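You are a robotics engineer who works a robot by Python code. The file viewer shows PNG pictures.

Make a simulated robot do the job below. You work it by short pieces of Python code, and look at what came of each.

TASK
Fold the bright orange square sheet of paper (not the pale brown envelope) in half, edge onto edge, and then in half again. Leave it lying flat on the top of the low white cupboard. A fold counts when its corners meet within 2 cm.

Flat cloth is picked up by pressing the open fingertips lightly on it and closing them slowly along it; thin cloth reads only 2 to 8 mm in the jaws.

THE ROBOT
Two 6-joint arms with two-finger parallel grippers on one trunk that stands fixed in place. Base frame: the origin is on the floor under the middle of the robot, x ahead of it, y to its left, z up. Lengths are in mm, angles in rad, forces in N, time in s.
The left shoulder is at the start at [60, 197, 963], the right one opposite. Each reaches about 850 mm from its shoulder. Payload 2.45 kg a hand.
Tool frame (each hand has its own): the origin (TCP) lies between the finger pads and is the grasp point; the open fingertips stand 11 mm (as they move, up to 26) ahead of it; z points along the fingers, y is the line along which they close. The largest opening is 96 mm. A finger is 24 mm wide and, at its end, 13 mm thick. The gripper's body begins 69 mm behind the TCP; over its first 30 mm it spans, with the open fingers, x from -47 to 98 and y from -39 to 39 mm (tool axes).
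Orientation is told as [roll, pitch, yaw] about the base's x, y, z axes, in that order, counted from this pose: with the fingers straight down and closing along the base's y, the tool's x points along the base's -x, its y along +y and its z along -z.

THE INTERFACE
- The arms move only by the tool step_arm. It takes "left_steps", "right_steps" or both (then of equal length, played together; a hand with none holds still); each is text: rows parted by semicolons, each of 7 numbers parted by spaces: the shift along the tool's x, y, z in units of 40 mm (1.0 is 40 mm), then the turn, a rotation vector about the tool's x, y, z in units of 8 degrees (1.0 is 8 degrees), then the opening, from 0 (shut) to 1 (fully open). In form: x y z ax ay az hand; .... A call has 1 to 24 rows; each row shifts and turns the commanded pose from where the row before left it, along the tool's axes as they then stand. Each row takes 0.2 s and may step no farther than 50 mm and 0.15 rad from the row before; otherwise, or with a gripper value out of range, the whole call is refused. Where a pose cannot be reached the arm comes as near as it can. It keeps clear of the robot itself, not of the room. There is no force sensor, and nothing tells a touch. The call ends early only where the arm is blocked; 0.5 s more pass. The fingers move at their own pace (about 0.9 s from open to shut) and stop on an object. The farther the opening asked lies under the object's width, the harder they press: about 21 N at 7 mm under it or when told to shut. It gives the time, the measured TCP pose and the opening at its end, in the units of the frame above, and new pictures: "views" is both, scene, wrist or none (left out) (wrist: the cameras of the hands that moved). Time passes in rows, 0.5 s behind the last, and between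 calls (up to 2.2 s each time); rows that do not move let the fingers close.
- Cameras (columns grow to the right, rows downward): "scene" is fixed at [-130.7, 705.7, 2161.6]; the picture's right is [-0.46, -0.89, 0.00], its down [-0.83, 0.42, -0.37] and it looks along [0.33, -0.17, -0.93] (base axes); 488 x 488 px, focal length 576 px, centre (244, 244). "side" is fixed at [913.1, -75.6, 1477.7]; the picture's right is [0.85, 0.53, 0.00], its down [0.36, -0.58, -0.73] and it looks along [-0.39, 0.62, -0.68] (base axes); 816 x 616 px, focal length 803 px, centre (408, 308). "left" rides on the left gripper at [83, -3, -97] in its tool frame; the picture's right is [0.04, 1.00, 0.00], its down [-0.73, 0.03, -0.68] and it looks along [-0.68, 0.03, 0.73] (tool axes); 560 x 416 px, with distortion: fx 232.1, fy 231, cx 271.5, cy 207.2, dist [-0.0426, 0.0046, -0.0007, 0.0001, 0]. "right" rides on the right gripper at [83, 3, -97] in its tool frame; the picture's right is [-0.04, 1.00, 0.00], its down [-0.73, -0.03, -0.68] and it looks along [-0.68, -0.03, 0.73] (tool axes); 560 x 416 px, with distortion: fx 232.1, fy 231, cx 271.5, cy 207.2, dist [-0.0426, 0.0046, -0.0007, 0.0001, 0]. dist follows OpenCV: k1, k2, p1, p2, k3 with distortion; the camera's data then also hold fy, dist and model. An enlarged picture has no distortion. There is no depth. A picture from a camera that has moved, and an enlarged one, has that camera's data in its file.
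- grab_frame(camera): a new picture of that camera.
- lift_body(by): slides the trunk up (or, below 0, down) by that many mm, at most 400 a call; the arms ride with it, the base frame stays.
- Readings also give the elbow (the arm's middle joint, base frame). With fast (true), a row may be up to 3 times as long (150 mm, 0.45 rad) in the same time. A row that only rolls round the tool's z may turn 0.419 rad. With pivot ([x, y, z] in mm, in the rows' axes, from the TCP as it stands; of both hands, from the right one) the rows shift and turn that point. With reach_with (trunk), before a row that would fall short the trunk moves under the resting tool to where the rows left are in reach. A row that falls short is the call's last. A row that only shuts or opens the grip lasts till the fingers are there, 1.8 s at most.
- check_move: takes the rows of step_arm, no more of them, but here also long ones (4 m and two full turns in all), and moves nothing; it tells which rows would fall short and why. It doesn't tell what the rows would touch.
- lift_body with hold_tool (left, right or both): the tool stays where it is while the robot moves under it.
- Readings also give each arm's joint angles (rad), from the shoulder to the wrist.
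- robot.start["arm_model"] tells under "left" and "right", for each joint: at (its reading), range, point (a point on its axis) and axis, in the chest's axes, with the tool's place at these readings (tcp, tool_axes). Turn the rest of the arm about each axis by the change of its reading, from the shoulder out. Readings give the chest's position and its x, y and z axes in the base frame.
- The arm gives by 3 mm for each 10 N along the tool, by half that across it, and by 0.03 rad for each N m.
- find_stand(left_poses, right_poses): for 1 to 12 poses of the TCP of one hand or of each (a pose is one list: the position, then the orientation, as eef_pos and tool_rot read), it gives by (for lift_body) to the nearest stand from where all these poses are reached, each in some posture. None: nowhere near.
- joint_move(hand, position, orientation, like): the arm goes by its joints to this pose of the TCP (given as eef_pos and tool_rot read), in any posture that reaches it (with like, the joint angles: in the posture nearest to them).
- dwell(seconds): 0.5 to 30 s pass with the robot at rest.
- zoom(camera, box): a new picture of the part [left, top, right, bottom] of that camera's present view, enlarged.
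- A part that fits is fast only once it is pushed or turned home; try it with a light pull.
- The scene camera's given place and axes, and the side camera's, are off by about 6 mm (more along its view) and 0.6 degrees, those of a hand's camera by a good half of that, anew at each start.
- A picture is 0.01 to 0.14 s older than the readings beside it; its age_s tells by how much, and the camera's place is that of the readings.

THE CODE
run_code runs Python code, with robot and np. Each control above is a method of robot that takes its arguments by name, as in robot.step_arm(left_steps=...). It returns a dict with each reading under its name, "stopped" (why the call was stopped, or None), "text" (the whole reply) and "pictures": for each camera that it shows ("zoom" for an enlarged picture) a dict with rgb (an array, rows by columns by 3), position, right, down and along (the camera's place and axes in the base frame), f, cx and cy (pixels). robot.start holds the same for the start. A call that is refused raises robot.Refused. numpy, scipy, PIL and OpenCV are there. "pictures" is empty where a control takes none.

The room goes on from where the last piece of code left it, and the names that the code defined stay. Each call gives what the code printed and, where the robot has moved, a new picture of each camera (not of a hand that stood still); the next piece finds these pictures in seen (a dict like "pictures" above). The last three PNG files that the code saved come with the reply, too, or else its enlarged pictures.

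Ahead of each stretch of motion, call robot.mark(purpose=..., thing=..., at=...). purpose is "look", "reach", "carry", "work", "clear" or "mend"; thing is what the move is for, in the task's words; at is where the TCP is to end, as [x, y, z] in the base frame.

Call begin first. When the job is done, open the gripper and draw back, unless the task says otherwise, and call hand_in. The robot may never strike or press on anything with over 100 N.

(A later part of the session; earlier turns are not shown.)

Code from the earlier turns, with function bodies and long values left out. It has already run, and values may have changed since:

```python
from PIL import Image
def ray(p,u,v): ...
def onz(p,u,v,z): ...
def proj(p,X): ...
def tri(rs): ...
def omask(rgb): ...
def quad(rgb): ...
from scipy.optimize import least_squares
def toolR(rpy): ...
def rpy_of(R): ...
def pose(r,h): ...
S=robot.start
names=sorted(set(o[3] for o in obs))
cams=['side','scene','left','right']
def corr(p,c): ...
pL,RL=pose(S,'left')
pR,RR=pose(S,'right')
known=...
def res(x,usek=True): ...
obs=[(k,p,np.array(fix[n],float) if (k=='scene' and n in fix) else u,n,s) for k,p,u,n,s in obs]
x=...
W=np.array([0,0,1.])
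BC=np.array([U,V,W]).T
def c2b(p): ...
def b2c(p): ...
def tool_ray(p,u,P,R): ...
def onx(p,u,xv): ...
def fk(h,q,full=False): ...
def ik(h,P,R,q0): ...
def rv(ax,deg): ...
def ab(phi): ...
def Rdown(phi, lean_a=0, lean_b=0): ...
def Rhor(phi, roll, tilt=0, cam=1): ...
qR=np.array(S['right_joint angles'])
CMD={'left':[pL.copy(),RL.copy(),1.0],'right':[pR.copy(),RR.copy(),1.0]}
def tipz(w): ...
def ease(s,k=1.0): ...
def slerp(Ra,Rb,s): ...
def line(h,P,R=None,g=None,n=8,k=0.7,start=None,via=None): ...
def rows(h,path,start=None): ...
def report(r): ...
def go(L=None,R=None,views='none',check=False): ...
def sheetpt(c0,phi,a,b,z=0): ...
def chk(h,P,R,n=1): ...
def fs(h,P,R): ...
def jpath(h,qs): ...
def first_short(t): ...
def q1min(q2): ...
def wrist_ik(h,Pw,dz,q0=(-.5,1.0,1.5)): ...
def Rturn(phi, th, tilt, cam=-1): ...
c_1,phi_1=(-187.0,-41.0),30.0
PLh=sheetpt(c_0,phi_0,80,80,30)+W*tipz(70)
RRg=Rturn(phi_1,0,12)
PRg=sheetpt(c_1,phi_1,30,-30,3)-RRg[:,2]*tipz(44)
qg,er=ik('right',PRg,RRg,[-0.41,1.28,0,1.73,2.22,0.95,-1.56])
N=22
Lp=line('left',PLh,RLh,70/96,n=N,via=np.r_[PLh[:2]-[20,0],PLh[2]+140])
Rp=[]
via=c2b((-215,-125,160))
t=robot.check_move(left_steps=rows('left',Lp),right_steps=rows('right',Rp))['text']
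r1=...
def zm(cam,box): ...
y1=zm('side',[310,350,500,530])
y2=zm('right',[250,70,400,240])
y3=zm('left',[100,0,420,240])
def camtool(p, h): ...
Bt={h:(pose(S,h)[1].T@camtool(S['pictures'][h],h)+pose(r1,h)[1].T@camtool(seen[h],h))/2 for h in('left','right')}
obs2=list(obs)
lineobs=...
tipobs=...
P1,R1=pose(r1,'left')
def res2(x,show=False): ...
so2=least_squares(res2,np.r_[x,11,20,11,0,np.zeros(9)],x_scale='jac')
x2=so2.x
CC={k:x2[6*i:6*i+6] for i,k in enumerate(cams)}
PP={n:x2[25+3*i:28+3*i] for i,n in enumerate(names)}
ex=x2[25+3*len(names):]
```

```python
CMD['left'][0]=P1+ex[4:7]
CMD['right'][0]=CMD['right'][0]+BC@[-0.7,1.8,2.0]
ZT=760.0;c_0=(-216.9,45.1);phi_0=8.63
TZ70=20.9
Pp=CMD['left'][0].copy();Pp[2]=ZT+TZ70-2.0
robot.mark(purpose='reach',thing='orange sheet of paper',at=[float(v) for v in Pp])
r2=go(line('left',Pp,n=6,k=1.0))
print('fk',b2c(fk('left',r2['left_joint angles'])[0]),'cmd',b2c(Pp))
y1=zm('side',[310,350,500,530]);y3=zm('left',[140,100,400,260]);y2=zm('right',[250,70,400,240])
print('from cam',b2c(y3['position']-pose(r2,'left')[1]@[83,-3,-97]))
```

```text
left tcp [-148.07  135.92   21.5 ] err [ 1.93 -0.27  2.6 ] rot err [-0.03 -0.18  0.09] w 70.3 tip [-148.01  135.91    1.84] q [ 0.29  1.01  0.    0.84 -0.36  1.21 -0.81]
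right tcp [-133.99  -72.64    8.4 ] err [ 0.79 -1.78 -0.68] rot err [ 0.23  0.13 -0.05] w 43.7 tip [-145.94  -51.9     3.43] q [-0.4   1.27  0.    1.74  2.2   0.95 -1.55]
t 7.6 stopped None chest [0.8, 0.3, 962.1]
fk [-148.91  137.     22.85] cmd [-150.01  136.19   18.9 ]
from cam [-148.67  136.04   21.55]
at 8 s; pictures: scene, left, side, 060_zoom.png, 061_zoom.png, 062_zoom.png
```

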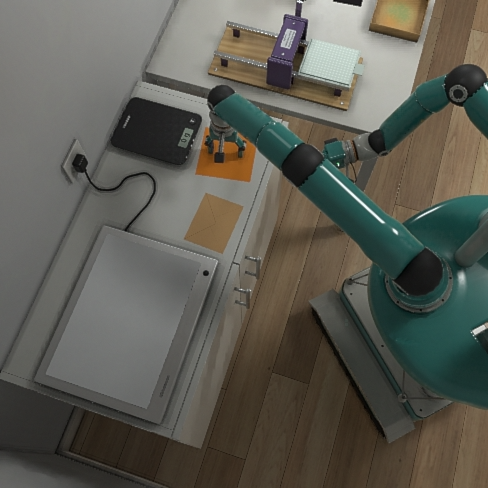

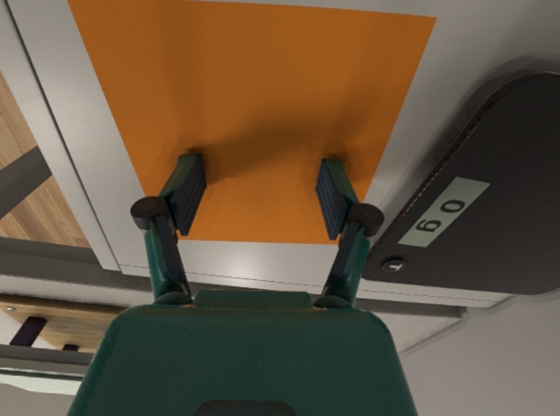

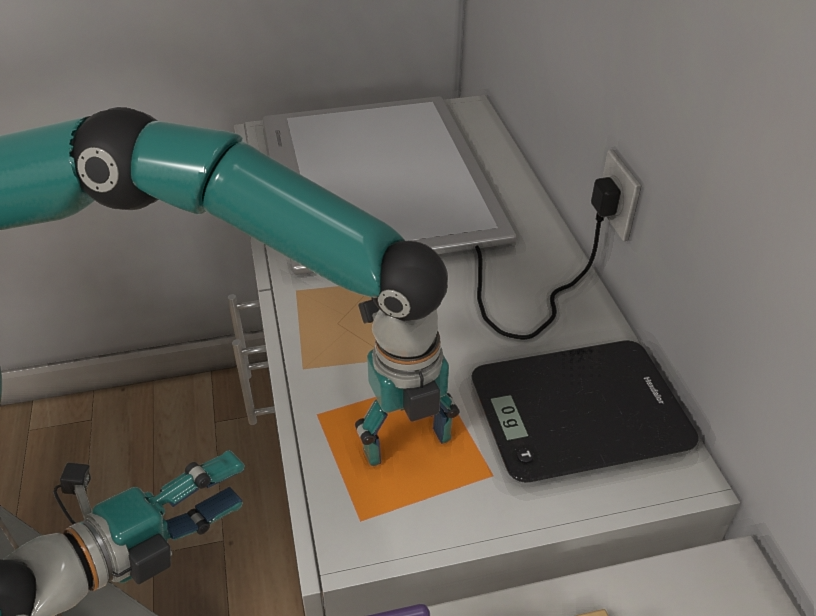

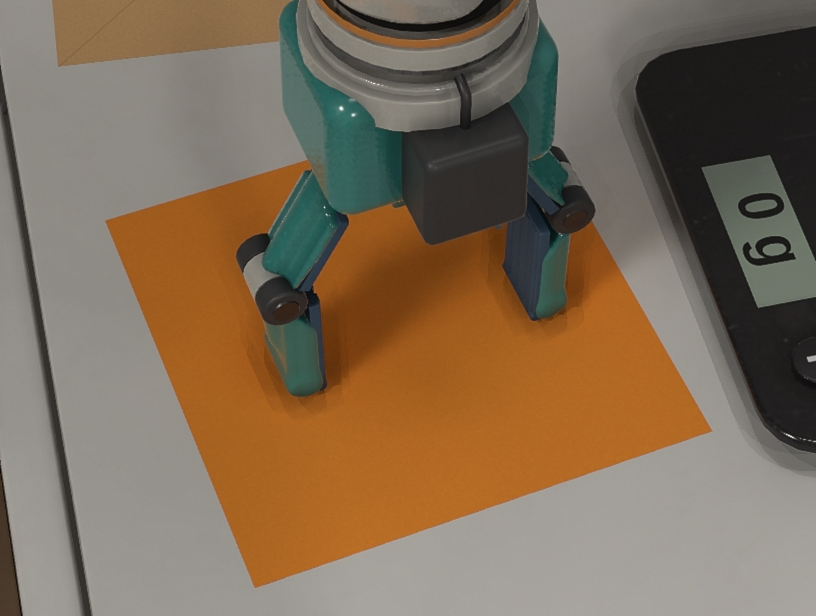

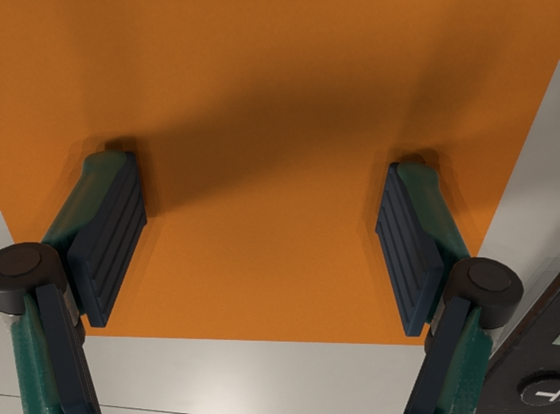

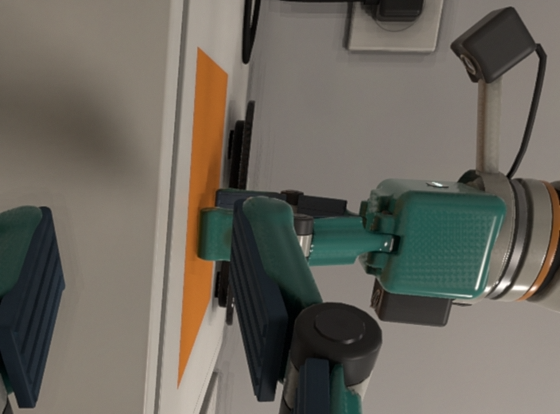

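```python
A0,B0=ab(phi_0);dd_=c2b((-149.3,136.1,0))-c2b((*c_0,0));aL,bL=dd_@A0,dd_@B0;print(aL,bL)
Pe=sheetpt(c_1,phi_1,aL,bL,0);Pe[2]=CMD['left'][0][2]
robot.mark(purpose='work',thing='orange sheet of paper',at=[float(v) for v in Pe])
r3=go(line('left',Pe,Rdown(phi_1),n=12,k=0.8))
y1=zm('side',[190,370,470,580]);y2=zm('right',[180,60,380,260]);y3=zm('left',[40,0,480,330])
```

```text
80.48945549609176 79.82610822245229
left tcp [-156.03   68.77   20.7 ] err [1.18 0.39 1.8 ] rot err [ 0.22  0.19 -0.16] w 70.9 tip [-156.1    68.84    1.19] q [ 0.24  0.79  0.    1.33 -0.42  0.97 -0.27]
right tcp [-133.92  -72.57    8.1 ] err [ 0.86 -1.71 -0.98] rot err [ 0.23  0.13 -0.05] w 43.7 tip [-145.87  -51.83    3.13] q [-0.4   1.27  0.    1.74  2.2   0.95 -1.55]
t 10.3 stopped None chest [1.0, 0.4, 962.0]
at 11 s; pictures: scene, left, side, 065_zoom.png, 066_zoom.png, 067_zoom.png
```

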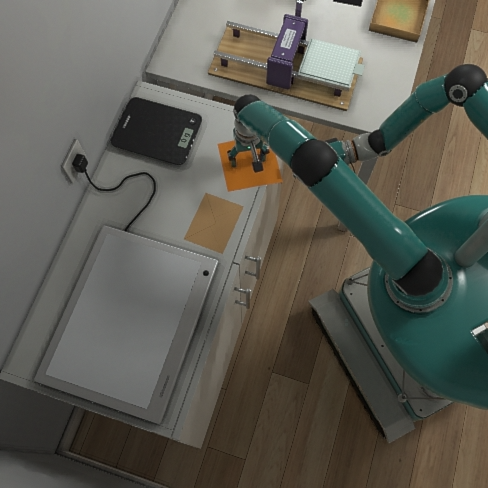

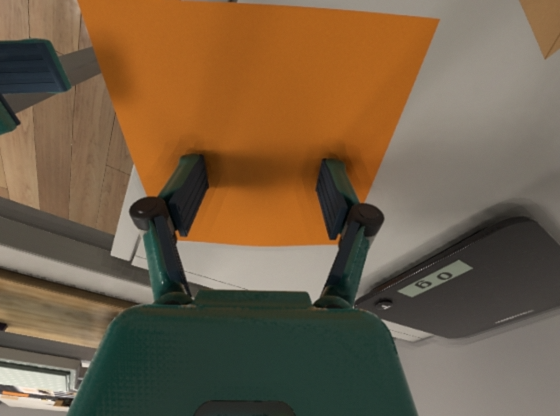

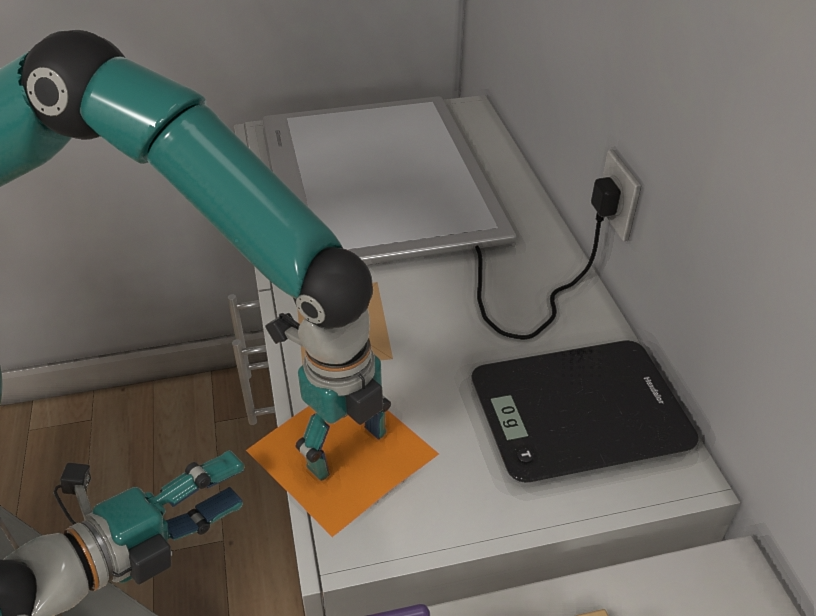

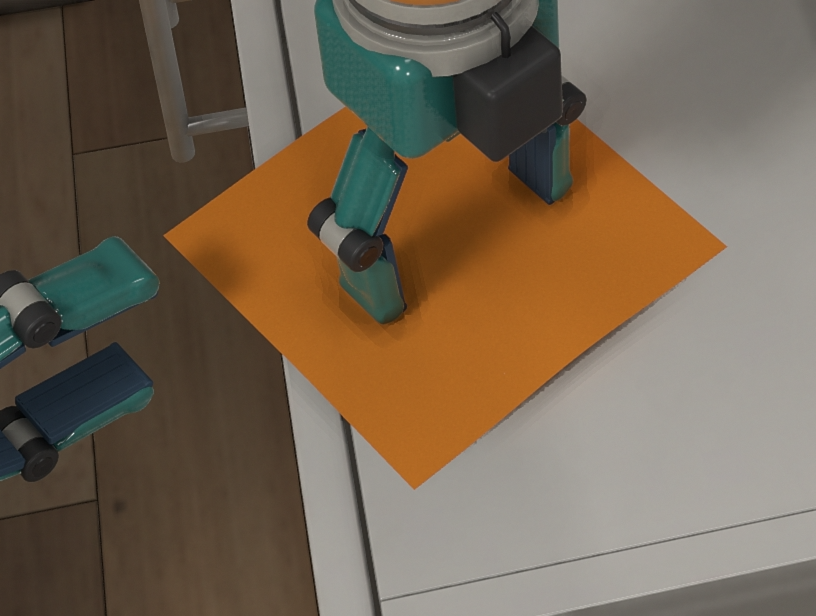

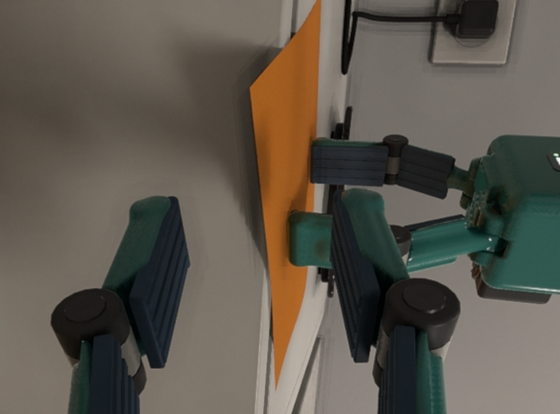

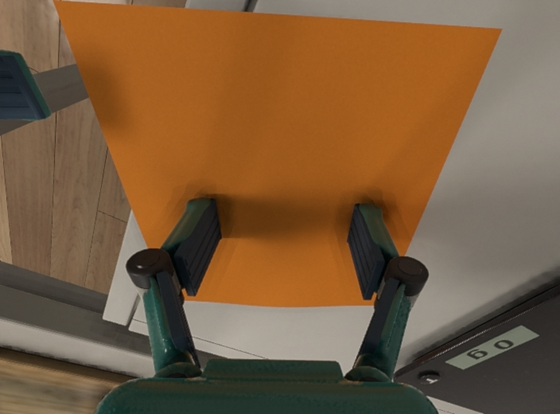

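```python
def cs(p): return corr(p,CC['side'])
def cl(p): return corr(p,CC['left'])
def cr(p): return corr(p,CC['right'])
def csc(p): return corr(p,CC['scene'])
def tosheet(X,c0,phi):
    A,B=ab(phi);d_=X-c2b((*c0,0));return np.array([d_@A,d_@B,d_[2]])
t=tri([ray(cs(y1),163,236),ray(cr(y2),250,88),ray(cl(y3),54,2)]);print('FL',b2c(t[0]),t[1])
t2=tri([ray(cs(y1),163,236),ray(cr(y2),250,88)]);print('FL',b2c(t2[0]),t2[1])
print('FR',b2c(onz(cs(y1),415,489,ZT)),'BR',b2c(onz(cs(y1),727,246,ZT)),'BL',b2c(onz(cl(y3),501,29,ZT)))
for X in (t[0],onz(cs(y1),415,489,ZT),onz(cs(y1),727,246,ZT),onz(cl(y3),501,29,ZT)): print(tosheet(X,c_1,phi_1))
print('door edge',b2c(onz(cs(y1),232,0,ZT-2.3)),b2c(onz(cs(y1),319,615,ZT-2.3)),'top edge',b2c(onz(cs(y1),281,0,ZT)),b2c(onz(cs(y1),384,615,ZT)))
# right fingertips
for nm,us,ur in (('lower +x',(118,343),(178,197)),('lower -x',(153,383),(189,265))):
    t=tri([ray(cs(y1),*us),ray(cr(y2),*ur)]);print(nm,b2c(t[0]),t[1],'in cmd tool',CMD['right'][1].T@(t[0]-CMD['right'][0]))
```

```text
FL [-187.91  -38.03   -5.37] [np.float64(0.9116753878773952), np.float64(0.6771003793399003), np.float64(0.35658676545966267)]
FL [-188.07  -38.22   -5.39] [np.float64(0.7759993007210827), np.float64(0.775999300720969)]
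FR [-57.18  37.38   0.  ] BR [-132.15  167.69    0.  ] BL [-262.37   92.49    0.  ]
[ 0.69  3.03 -5.37]
[151.62   2.97   0.  ]
[151.85 153.3    0.  ]
[  1.47 153.29   0.  ]
door edge [-302.27   -0.09   -2.3 ] [-19.55  -0.78  -2.3 ] top edge [-295.47   19.72    0.  ] [-13.42  20.04   0.  ]
lower +x [-154.42  -59.66  -19.71] [np.float64(0.2817349111236602), np.float64(0.2817349111237917)] in cmd tool [ 11.41 -24.1   25.08]
lower -x [-133.68  -48.5   -19.78] [np.float64(0.5690994831196793), np.float64(0.5690994831197155)] in cmd tool [-12.13 -24.31  24.41]
at 11 s; pictures: none, as the robot has not moved
```

```python
c_1=(-187.7,-38.2)
CMD['right'][0]=CMD['right'][0]+BC@[0.8,-1.5,-1.3]
TZ0=26.0
RRg=Rturn(phi_1,0,7)
aG,bG=27.0,18.0
PRg=sheetpt(c_1,phi_1,aG,bG,0.5)-RRg[:,2]*TZ0
Rp=line('right',PRg,RRg,26/96,n=6,k=0.9)
Rp+=[[PRg,RRg,0.0]]
t=robot.check_move(right_steps=rows('right',Rp))['text'];print(t)
if 'every row' in t:
    robot.mark(purpose='reach',thing='orange sheet of paper',at=[float(v) for v in PRg])
    r4=go(R=Rp)
    y1=zm('side',[190,370,470,580]);y2=zm('right',[180,60,380,260]);y3=zm('left',[0,0,280,210])
```

```text
every row is in reach
left tcp [-156.03   68.62   20.8 ] err [1.18 0.25 1.9 ] rot err [ 0.22  0.19 -0.16] w 70.9 tip [-156.1    68.7     1.29] q [ 0.24  0.79  0.    1.33 -0.42  0.97 -0.27]
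right tcp [-161.18  -31.14    4.8 ] err [-0.76  0.32  1.13] rot err [-0.01  0.06 -0.22] w 1.6 tip [-173.76   -9.14    1.7 ] q [-0.46  1.4   0.    1.56  2.25  0.99 -1.51]
t 12.9 stopped None chest [0.9, 0.4, 962.0]
at 13 s; pictures: scene, right, side, 071_zoom.png, 072_zoom.png, 073_zoom.png
```

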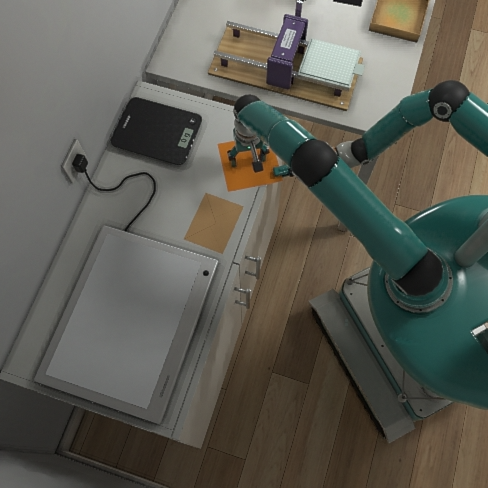

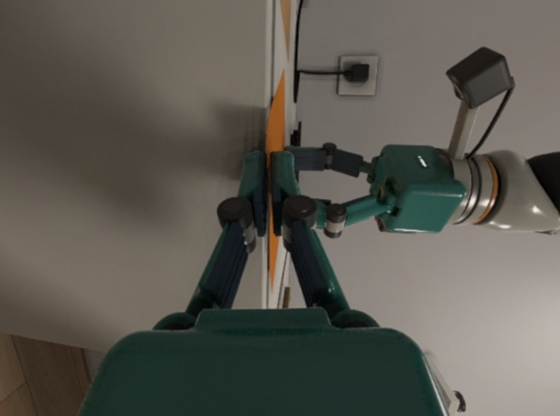

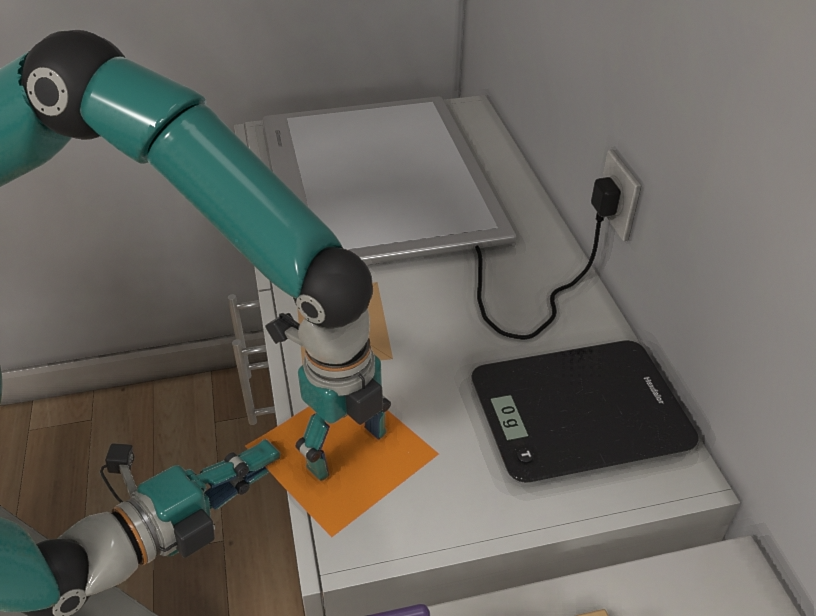

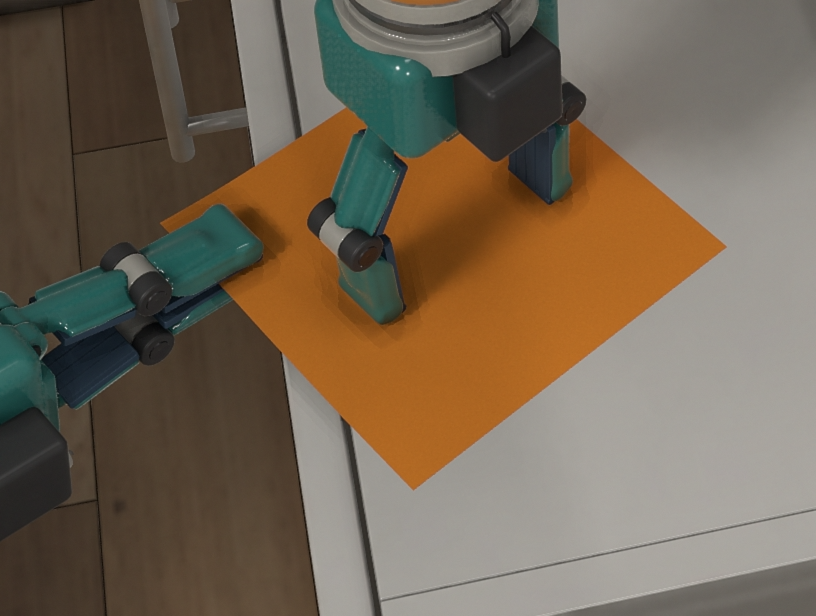

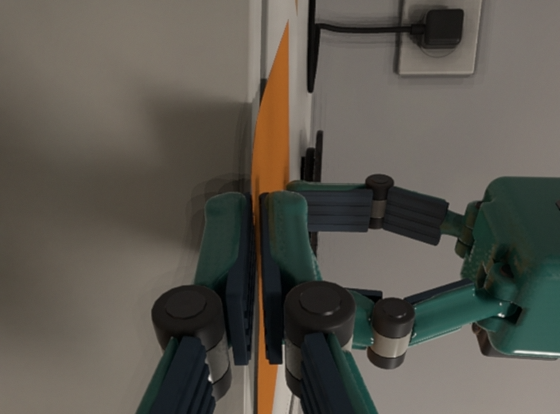

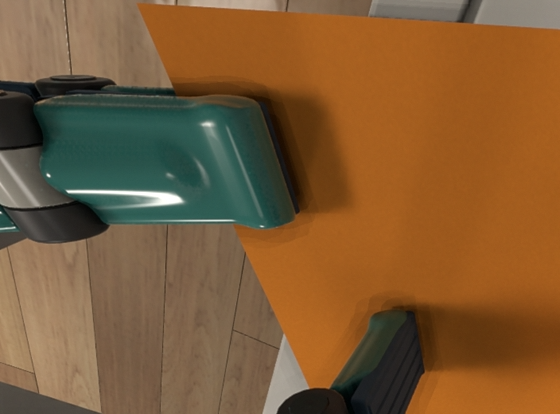

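```python
def bez(h,pts,R=None,g=None,n=10,k=0.7,start=None):
    from math import comb
    p0,r0,g0=start if start is not None else CMD[h]
    R=r0 if R is None else R;g=g0 if g is None else g
    C=[p0]+list(pts);m=len(C)-1;out=[]
    for i in range(1,n+1):
        s=ease(i/n,k);s2=np.clip((s-0.12)/0.7,0,1)
        out.append([sum(comb(m,j)*s**j*(1-s)**(m-j)*C[j] for j in range(m+1)),slerp(r0,R,s2),g0+(g-g0)*s2])
    return out
def hz(w): return tipz(w)+1.3
RLh=Rdown(phi_1,-3)
PLh=sheetpt(c_1,phi_1,154.5,92,0.6-2.2)-RLh[:,2]*hz(40)
p0=CMD['left'][0]
Lp=bez('left',[p0+W*32,PLh+W*32,PLh+W*12,PLh],RLh,40/96,n=11,k=0.6)
for P,R,g in Lp: print(tosheet(P+R[:,2]*hz(96*g),c_1,phi_1),round(96*g))
t=robot.check_move(left_steps=rows('left',Lp))['text'];print(t)
if 'every row' in t:
    robot.mark(purpose='reach',thing='orange sheet of paper',at=[float(v) for v in PLh])
    r5=go(Lp)
    y1=zm('side',[220,370,500,580]);y3=zm('left',[140,80,400,260])
```

```text
[80.74 77.26  3.91] 70
[85.5  78.23 11.36] 70
[95.28 80.19 17.39] 66
[108.98  82.94  21.27] 61
[123.91  85.93  22.14] 56
[137.08  88.57  19.99] 51
[146.51  90.44  15.55] 46
[151.85  91.48  10.03] 42
[153.98  91.89   4.9 ] 40
[154.46  91.99   0.92] 40
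[154.5  92.   -1.6] 40
every row is in reach
left tcp [-99.33 118.82  26.  ] err [1.76 0.78 1.49] rot err [-0.   -0.11 -0.11] w 39.8 tip [-98.15 119.47   1.17] q [ 0.21  1.02  0.    0.86 -0.34  1.16 -0.36]
right tcp [-161.11  -31.21    5.  ] err [-0.69  0.25  1.33] rot err [-0.01  0.06 -0.22] w 1.6 tip [-173.69   -9.21    1.9 ] q [-0.46  1.4   0.    1.56  2.25  0.99 -1.51]
t 15.3 stopped None chest [0.9, 0.3, 962.1]
at 15 s; pictures: scene, left, side, 077_zoom.png, 078_zoom.png
```

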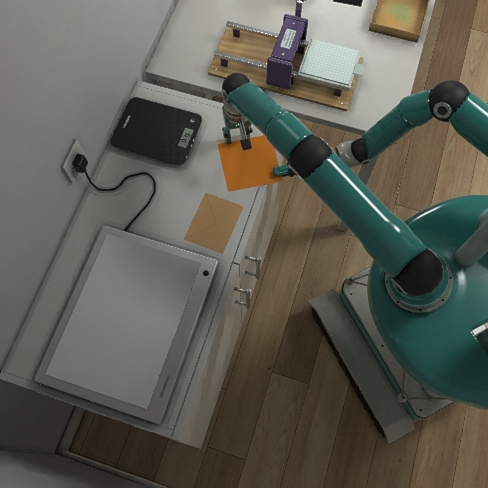

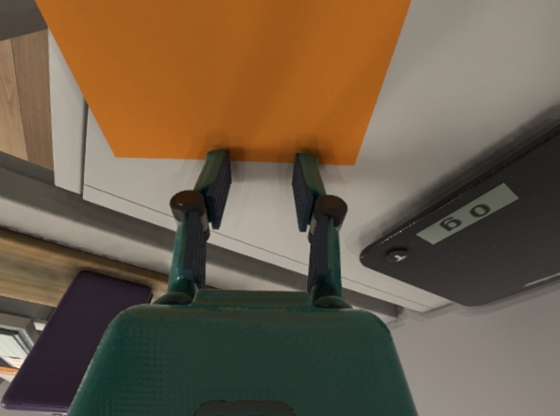

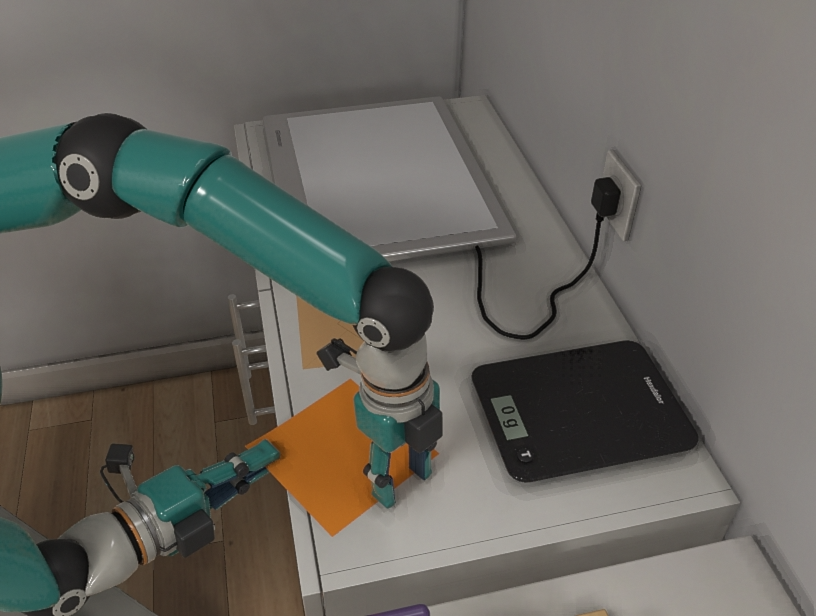

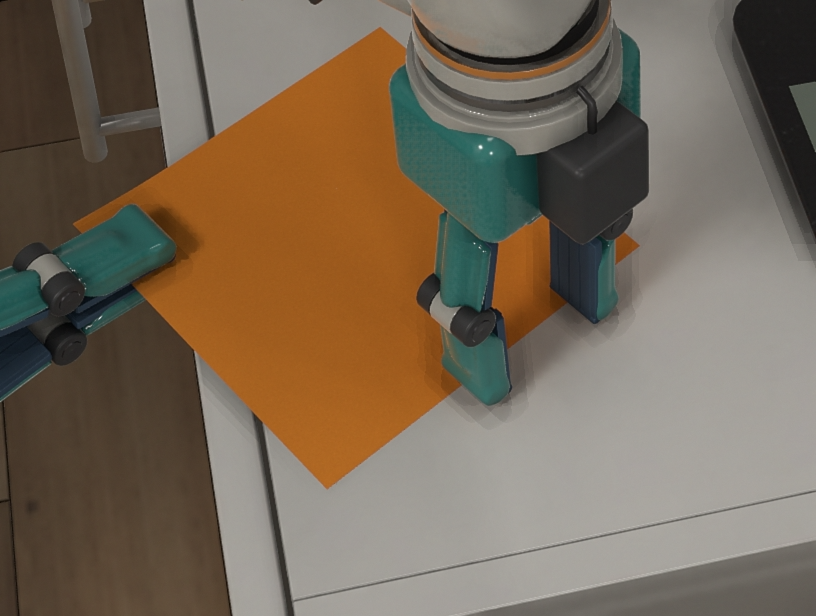

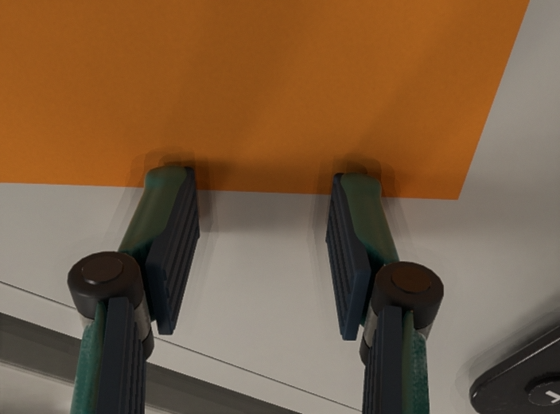

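```python
def turnpose(c1,phi,th,aG,bG,t0,t1,short=9.0,hend=16.0,L=60.0,z0=0.5):
    t=np.radians(max(th,1e-3));w=np.clip((th-60)/100,0,1);w=w*w*(3-2*w)
    mid=75-short/2*w
    w2=np.clip((th-125)/55,0,1);w2=w2*w2*(3-2*w2)
    r=L/t;d_=mid-L/2-aG
    a_=mid+L/2-r*np.sin(t)-d_*np.cos(t);z_=r*(1-np.cos(t))+d_*np.sin(t)+z0
    z_-=w2*(2*L/np.pi+z0-hend)
    R=Rturn(phi,th,t0+(t1-t0)*th/180)
    return sheetpt(c1,phi,a_,bG,z_)-R[:,2]*TZ0,R
ths=np.r_[3,9,np.linspace(17,107,12),113,115]
ths2=np.r_[118,124,np.linspace(132,172,6),177,180]
q=np.array(r5['right_joint angles'])
for th in np.r_[ths,ths2]:
    P,R=turnpose(c_1,phi_1,th,aG,bG,7,12,hend=20);q,er=ik('right',P,R,q)
    print(round(th),tosheet(P+R[:,2]*TZ0,c_1,phi_1),'edge',tosheet(P+R[:,2]*TZ0+R[:,0]*aG,c_1,phi_1),round(q[0]-q1min(q[1]),3),round(er,1),b2c(fk('right',q,True)[2][5]))
Rp=[[*turnpose(c_1,phi_1,th,aG,bG,7,12,hend=20),0.0] for th in ths]
t=robot.check_move(right_steps=rows('right',Rp))['text'];print(t)
if 'every row' in t:
    robot.mark(purpose='work',thing='orange sheet of paper',at=[float(v) for v in turnpose(c_1,phi_1,180,aG,bG,7,12)[0]])
    r6=go(R=Rp)
    y1=zm('side',[220,330,500,560]);y3=robot.grab_frame(camera='left')['pictures']['left'];Image.fromarray(y3['rgb']).save('l.png');Image.fromarray(y1['rgb']).save('s.png')
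```

```text
3 [27.05 18.    3.01] edge [ 0.09 18.    4.43] 0.033 0.0 [ -48.93 -221.02   33.43]
9 [27.47 18.    8.02] edge [ 0.8  18.   12.24] 0.039 0.0 [ -45.8  -219.16   38.47]
17 [28.66 18.   14.6 ] edge [ 2.84 18.   22.49] 0.047 0.0 [ -41.15 -216.49   44.01]
25 [30.62 18.   21.13] edge [ 6.19 18.   32.62] 0.055 0.0 [ -36.15 -213.71   48.27]
33 [33.3  18.   27.38] edge [10.75 18.   42.23] 0.063 0.0 [ -31.23 -211.08   51.17]
42 [36.65 18.   33.25] edge [16.44 18.   51.16] 0.07 0.0 [ -26.7  -208.74   52.9 ]
50 [40.62 18.   38.68] edge [23.16 18.   59.28] 0.076 0.0 [ -22.79 -206.83   53.74]
58 [45.14 18.   43.58] edge [30.8  18.   66.45] 0.08 0.0 [ -19.69 -205.41   54.01]
66 [50.12 18.   47.85] edge [39.18 18.   72.53] 0.083 0.0 [ -17.48 -204.48   54.07]
74 [55.39 18.   51.33] edge [48.07 18.   77.32] 0.085 0.0 [ -16.2  -204.04   54.16]
82 [60.8  18.   53.99] edge [57.26 18.   80.75] 0.086 0.0 [ -15.76 -203.98   54.65]
91 [66.25 18.   55.84] edge [66.55 18.   82.84] 0.086 0.0 [ -15.94 -204.15   55.82]
99 [71.64 18.   56.92] edge [75.78 18.   83.6 ] 0.086 0.0 [ -16.45 -204.35   57.89]
107 [76.89 18.   57.28] edge [84.79 18.   83.1 ] 0.086 0.0 [ -16.94 -204.36   60.95]
113 [80.62 18.   57.12] edge [91.17 18.   81.97] 0.086 0.0 [ -17.06 -204.11   63.81]
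115 [81.84 18.   57.  ] edge [93.25 18.   81.47] 0.086 0.0 [ -17.02 -203.97   64.87]
118 [83.63 18.   56.74] edge [96.31 18.   80.58] 0.086 0.0 [ -16.88 -203.68   66.54]
124 [87.14 18.   56.02] edge [102.24  18.    78.41] 0.087 0.0 [ -16.22 -202.82   70.13]
132 [91.62 18.   53.81] edge [109.68  18.    73.88] 0.089 0.0 [ -14.37 -201.02   74.43]
140 [95.88 18.   49.43] edge [116.57  18.    66.79] 0.092 0.0 [ -11.22 -198.39   77.  ]
148 [99.97 18.   43.6 ] edge [122.87  18.    57.91] 0.096 0.0 [  -6.65 -194.92   78.05]
156 [103.91  18.    37.04] edge [128.58  18.    48.03] 0.101 0.0 [  -0.66 -190.65   77.78]
164 [107.7   18.    30.46] edge [133.65  18.    37.9 ] 0.108 0.0 [   6.61 -185.75   76.41]
172 [111.09  18.    24.53] edge [137.82  18.    28.29] 0.114 0.0 [  14.66 -180.56   74.21]
177 [112.97  18.    21.49] edge [139.93  18.    22.9 ] 0.118 0.0 [  19.9  -177.29   72.6 ]
180 [114.  18.  20.] edge [141.  18.  20.] 0.12 0.0 [  23.07 -175.35   71.6 ]
every row is in reach
left tcp [-99.4  119.03  26.  ] err [1.69 0.99 1.49] rot err [ 0.05 -0.08 -0.11] w 39.8 tip [-98.24 119.7    1.17] q [ 0.21  1.02  0.    0.86 -0.35  1.16 -0.36]
right tcp [-114.51   -4.18   59.2 ] err [-0.11  0.85  1.38] rot err [-0.08  0.05 -0.11] w 1.6 tip [-125.69   18.76   58.37] q [-0.43  1.33  0.    1.49  2.23  0.99  0.59]
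t 19.1 stopped None chest [0.9, 0.3, 962.0]
at 19 s; pictures: scene, right, side, l.png, s.png
```

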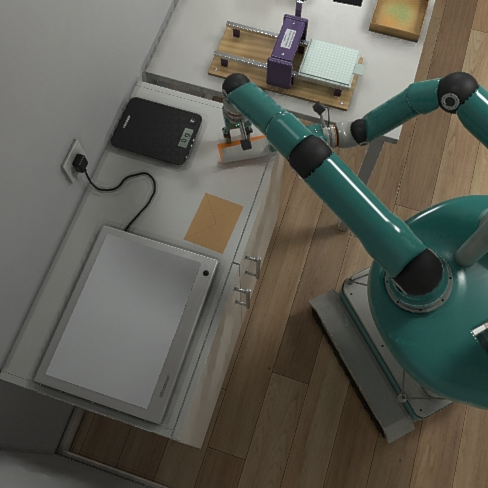

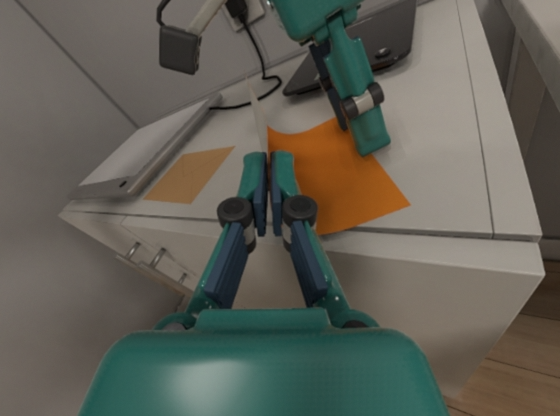

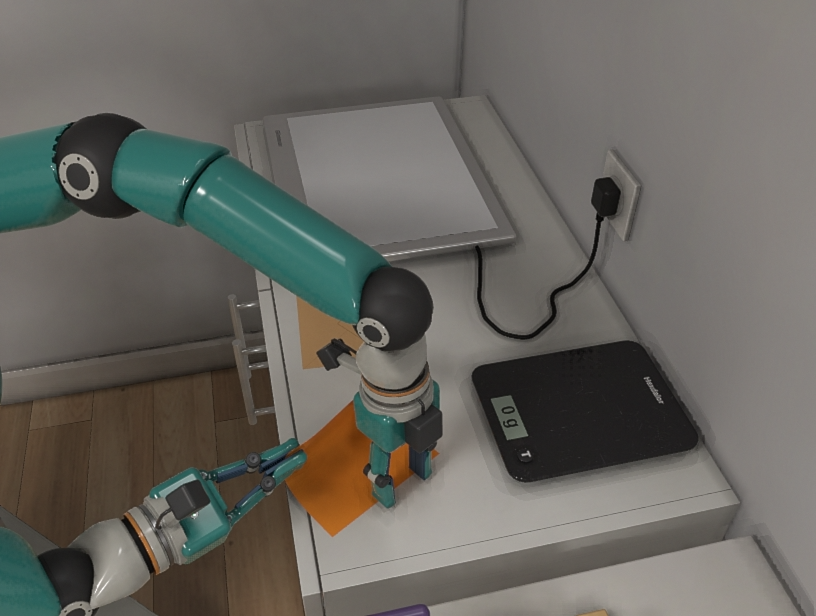

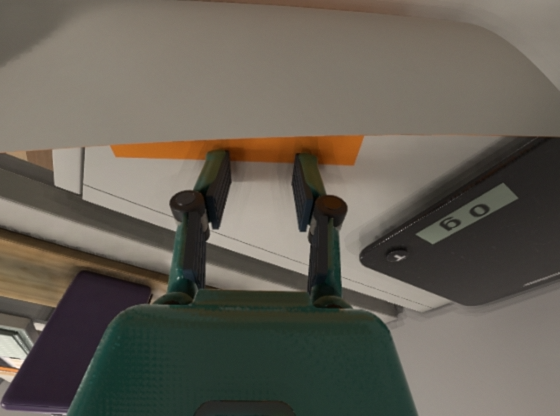

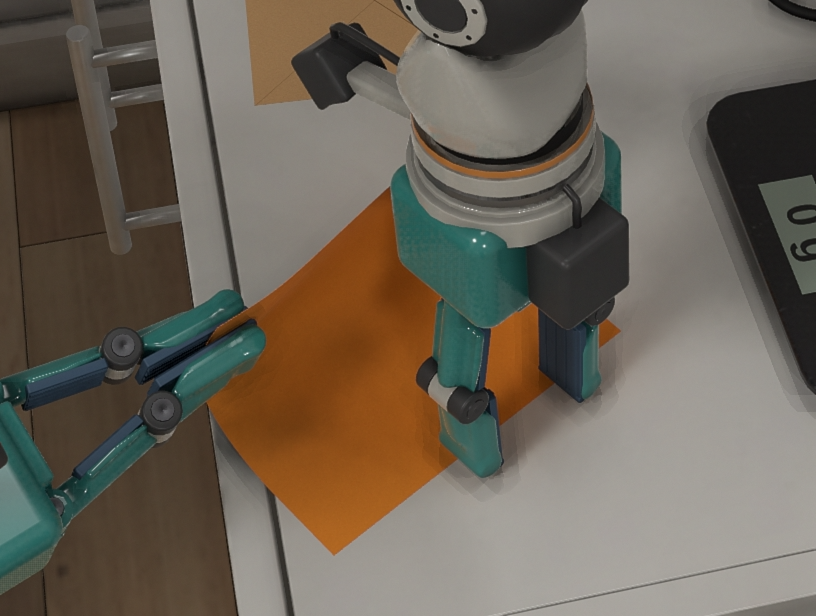

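```python
Rp=[[*turnpose(c_1,phi_1,th,aG,bG,7,12,hend=18),0.0] for th in ths2]
t=robot.check_move(right_steps=rows('right',Rp))['text'];print(t)
def snap(cam,name,box=None):
    p=zm(cam,box) if box else robot.grab_frame(camera=cam)['pictures'][cam]
    Image.fromarray(p['rgb']).save(name+'.png');return p
if 'every row' in t:
    r7=go(R=Rp)
    y1=snap('side','s',[240,370,480,570]);y3=snap('left','l');y2=snap('right','r',[170,40,410,260])
```

```text
every row is in reach
left tcp [-99.33 119.1   26.  ] err [1.76 1.06 1.49] rot err [ 0.05 -0.08 -0.11] w 39.8 tip [-98.16 119.77   1.17] q [ 0.21  1.02  0.    0.86 -0.35  1.16 -0.36]
right tcp [-84.55  11.37  24.4 ] err [ 0.7  -0.99  0.99] rot err [0.07 0.17 0.03] w 1.6 tip [-97.07  33.    19.16] q [-0.38  1.38  0.    1.27  1.9   0.79  2.01]
t 21.4 stopped None chest [0.9, 0.3, 962.0]
at 22 s; pictures: scene, right, side, s.png, l.png, r.png
```

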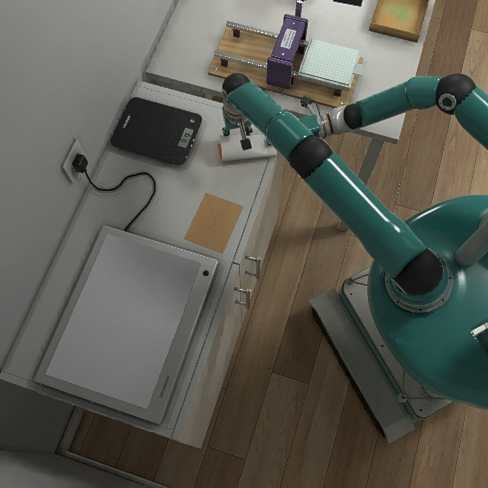

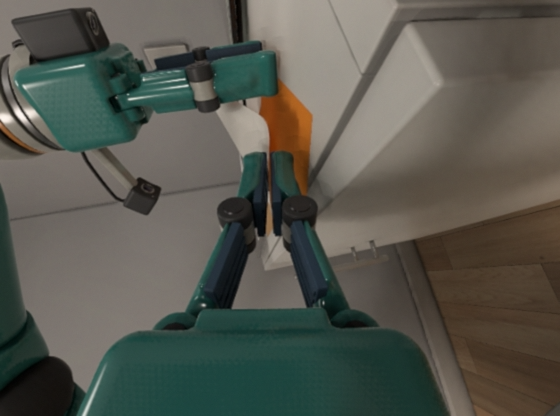

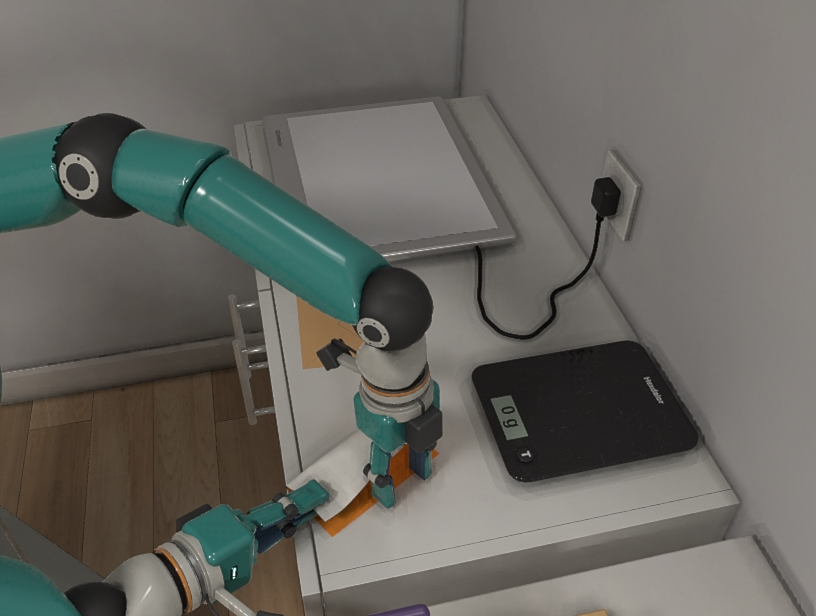

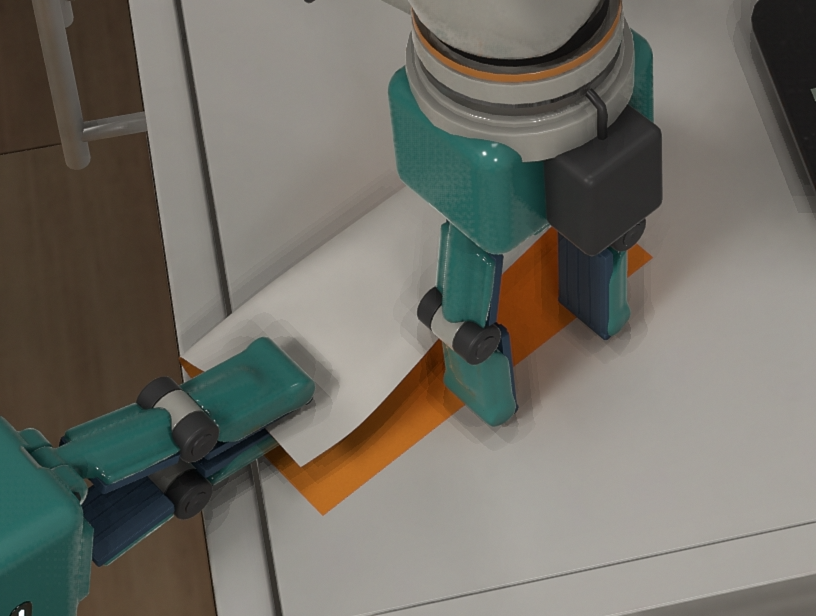

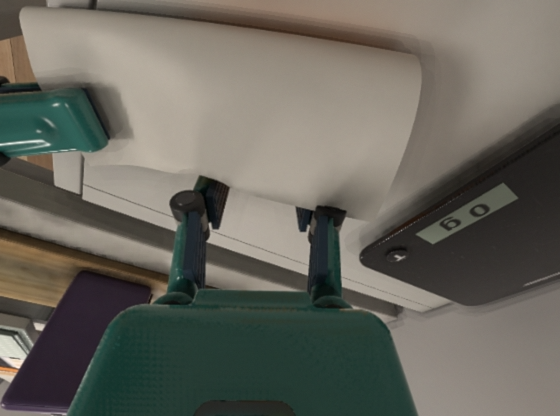

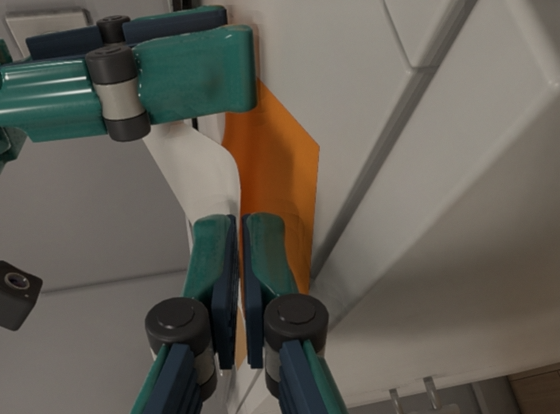

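```python
y4=snap('scene','sc',[200,110,290,200])
print('flap front corner',[tosheet(v,c_1,phi_1) if i==0 else v for i,v in enumerate(tri([ray(cs(y1),301,467),ray(cl(y3),77,178)]))])
print('lower FR',tosheet(onz(cs(y1),323,515,ZT),c_1,phi_1),'lower BR',tosheet(onz(cs(y1),653,258,ZT),c_1,phi_1))
for z in (20,30,40,50,60): print(z,'far corner',tosheet(onz(cl(y3),373,221,ZT+z),c_1,phi_1),proj(csc(y4),onz(cl(y3),373,221,ZT+z)),'loop far',tosheet(onz(cl(y3),419,57,ZT+z),c_1,phi_1),'loop front',tosheet(onz(cl(y3),22,9,ZT+z),c_1,phi_1))
```

```text
flap front corner [array([146.25,  -4.59,  28.12]), [np.float64(1.4572816859233833), np.float64(1.4572816859234083)]]
lower FR [150.93   0.12   0.  ] lower BR [151.17 150.56   0.  ]
20 far corner [181.44 167.01  20.  ] [[ 47.83 119.9 ]] loop far [ 85.55 150.88  20.  ] loop front [75.94  7.17 20.  ]
30 far corner [170.09 159.8   30.  ] [[ 64.83 125.44]] loop far [ 83.65 145.26  30.  ] loop front [74.99 15.72 30.  ]
40 far corner [158.74 152.6   40.  ] [[ 82.1  131.06]] loop far [ 81.75 139.65  40.  ] loop front [74.04 24.27 40.  ]
50 far corner [147.39 145.39  50.  ] [[ 99.66 136.77]] loop far [ 79.85 134.03  50.  ] loop front [73.09 32.82 50.  ]
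60 far corner [136.04 138.18  60.  ] [[117.52 142.58]] loop far [ 77.96 128.42  60.  ] loop front [72.14 41.37 60.  ]
at 22 s; pictures: sc.png
```

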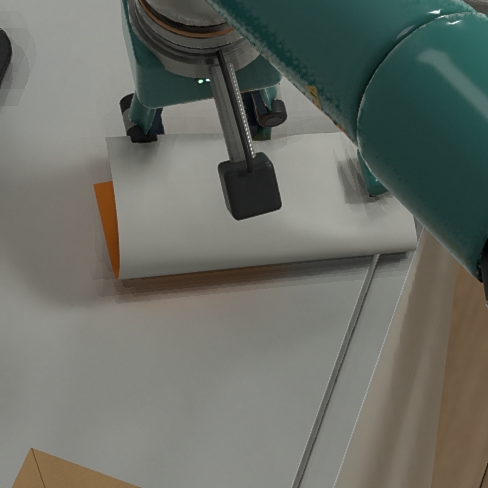

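```python
A1,B1=ab(phi_1);p0=CMD['right'][0]
Pn=p0+A1*7.0-W*5.5+B1*1.0
Rp=bez('right',[p0+A1*7+B1*1.0,Pn],n=5,k=0.6)
robot.mark(purpose='work',thing='orange sheet of paper',at=[float(v) for v in Pn])
r8=go(R=Rp)
y1=snap('side','s',[240,370,480,570]);y3=snap('left','l');y2=snap('right','r',[170,40,410,260])
```

```text
left tcp [-99.33 119.1   26.  ] err [1.76 1.06 1.49] rot err [ 0.05 -0.08 -0.11] w 39.8 tip [-98.16 119.77   1.17] q [ 0.21  1.02  0.    0.86 -0.35  1.16 -0.36]
right tcp [-80.37  16.66  17.9 ] err [-0.67 -0.07 -0.01] rot err [0.07 0.18 0.09] w 1.6 tip [-92.9   38.28  12.66] q [-0.37  1.41  0.    1.23  1.87  0.79  2.04]
t 22.7 stopped None chest [0.9, 0.2, 962.0]
at 23 s; pictures: scene, right, side, s.png, l.png, r.png
```

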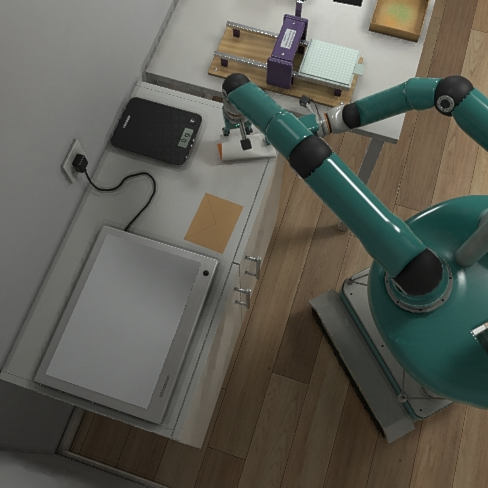

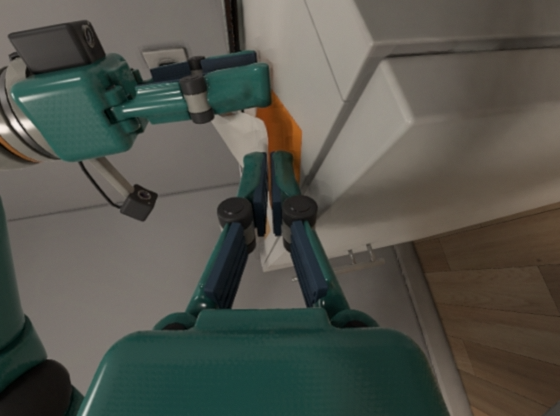

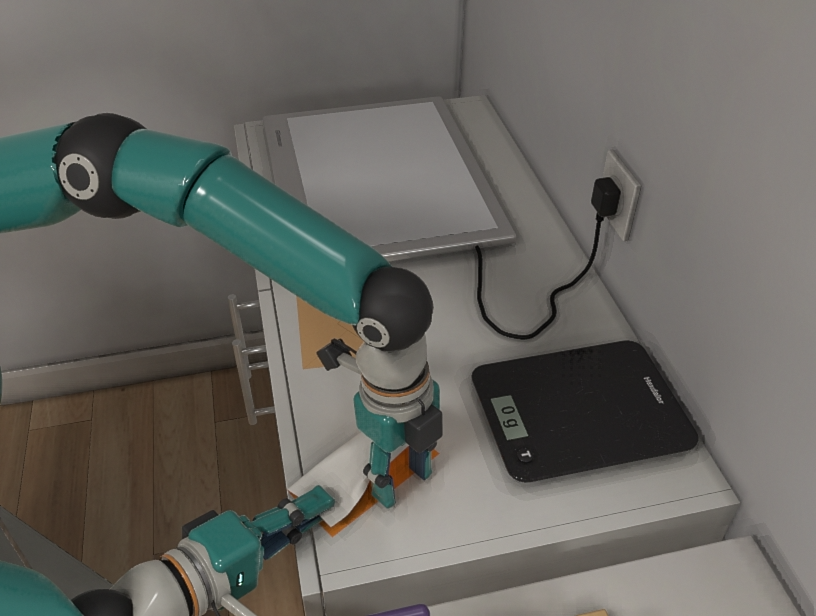

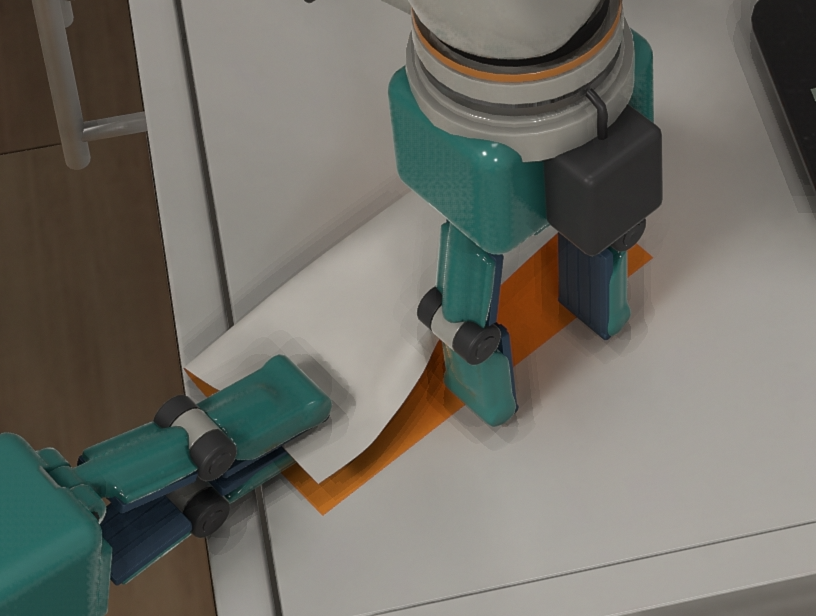

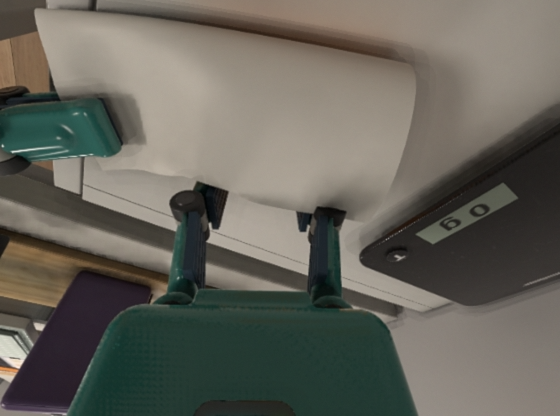

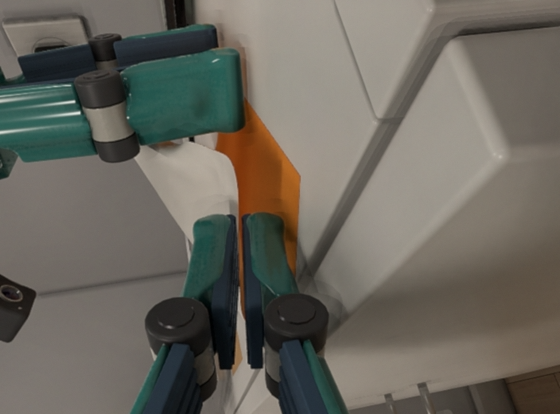

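```python
def tool_from_cam(p,h):
    B=np.array([p['right'],p['down'],p['along']]).T
    R=B@Bt[h].T;u_,_,v_=np.linalg.svd(R);R=u_@v_
    return np.array(p['position'])-R@np.array([83,3 if h=='right' else -3,-96.5]),R
Pt,Rt=tool_from_cam(y2,'right');print(b2c(Pt),b2c(CMD['right'][0]),b2c(fk('right',r8['right_joint angles'])[0]))
for nm,u in {'low back bulge':(284,225),'low back tip':(280,215),'low pad tip':(247,215),'up pad tip':(235,215),'up back':(193,228),'knuckle low':(329,322),'knuckle c':(296,313)}.items():
    o,dd=ray(cr(y2),*u);o_=Rt.T@(o-Pt);d_=Rt.T@dd
    X=o_+d_*((9 if 'kn' not in nm else 15)-o_[0])/d_[0];print(nm,X,tosheet(Pt+Rt@X,c_1,phi_1))
print('FR corner by right cam+side',tosheet(tri([ray(cr(y2),301,177),ray(cs(y1),323,515)])[0],c_1,phi_1),tosheet(onz(cr(y2),301,177,ZT),c_1,phi_1))
t=tri([ray(cs(y1),319,484),ray(cl(y3),88,181)]);print('flap corner',tosheet(t[0],c_1,phi_1),t[1])
t=tri([ray(cs(y1),184,369),ray(cl(y3),34,10)]);print('loop front',tosheet(t[0],c_1,phi_1),t[1])
y5=snap('left','l2',[0,0,200,200]);y6=snap('side','s2',[270,450,380,550])
```

```text
[-81.11  14.96  18.69] [-79.7   16.73  17.91] [-80.03  17.43  20.54]
low back bulge [ 9.   13.38 23.07] [127.79  12.66   0.9 ]
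low back tip [ 9.   12.53 29.28] [127.76  18.92   0.47]
low pad tip [ 9.    1.92 30.12] [127.74  21.9   10.69]
up pad tip [ 9.   -1.98 30.43] [127.74  22.99  14.44]
up back [  9.   -15.05  23.42] [127.77  18.78  28.67]
knuckle low [ 15.    19.29 -27.04] [134.04 -37.57   5.28]
knuckle c [ 15.    12.55 -23.86] [134.02 -33.09  11.24]
FR corner by right cam+side [150.08  -0.16   0.29] [148.36   1.37   0.  ]
flap corner [152.22  -3.31  23.9 ] [np.float64(2.108914336253453), np.float64(2.1089143362534783)]
loop front [77.89 -0.75  4.94] [np.float64(0.18699159965879739), np.float64(0.18699159965884346)]
at 23 s; pictures: l2.png, s2.png
```

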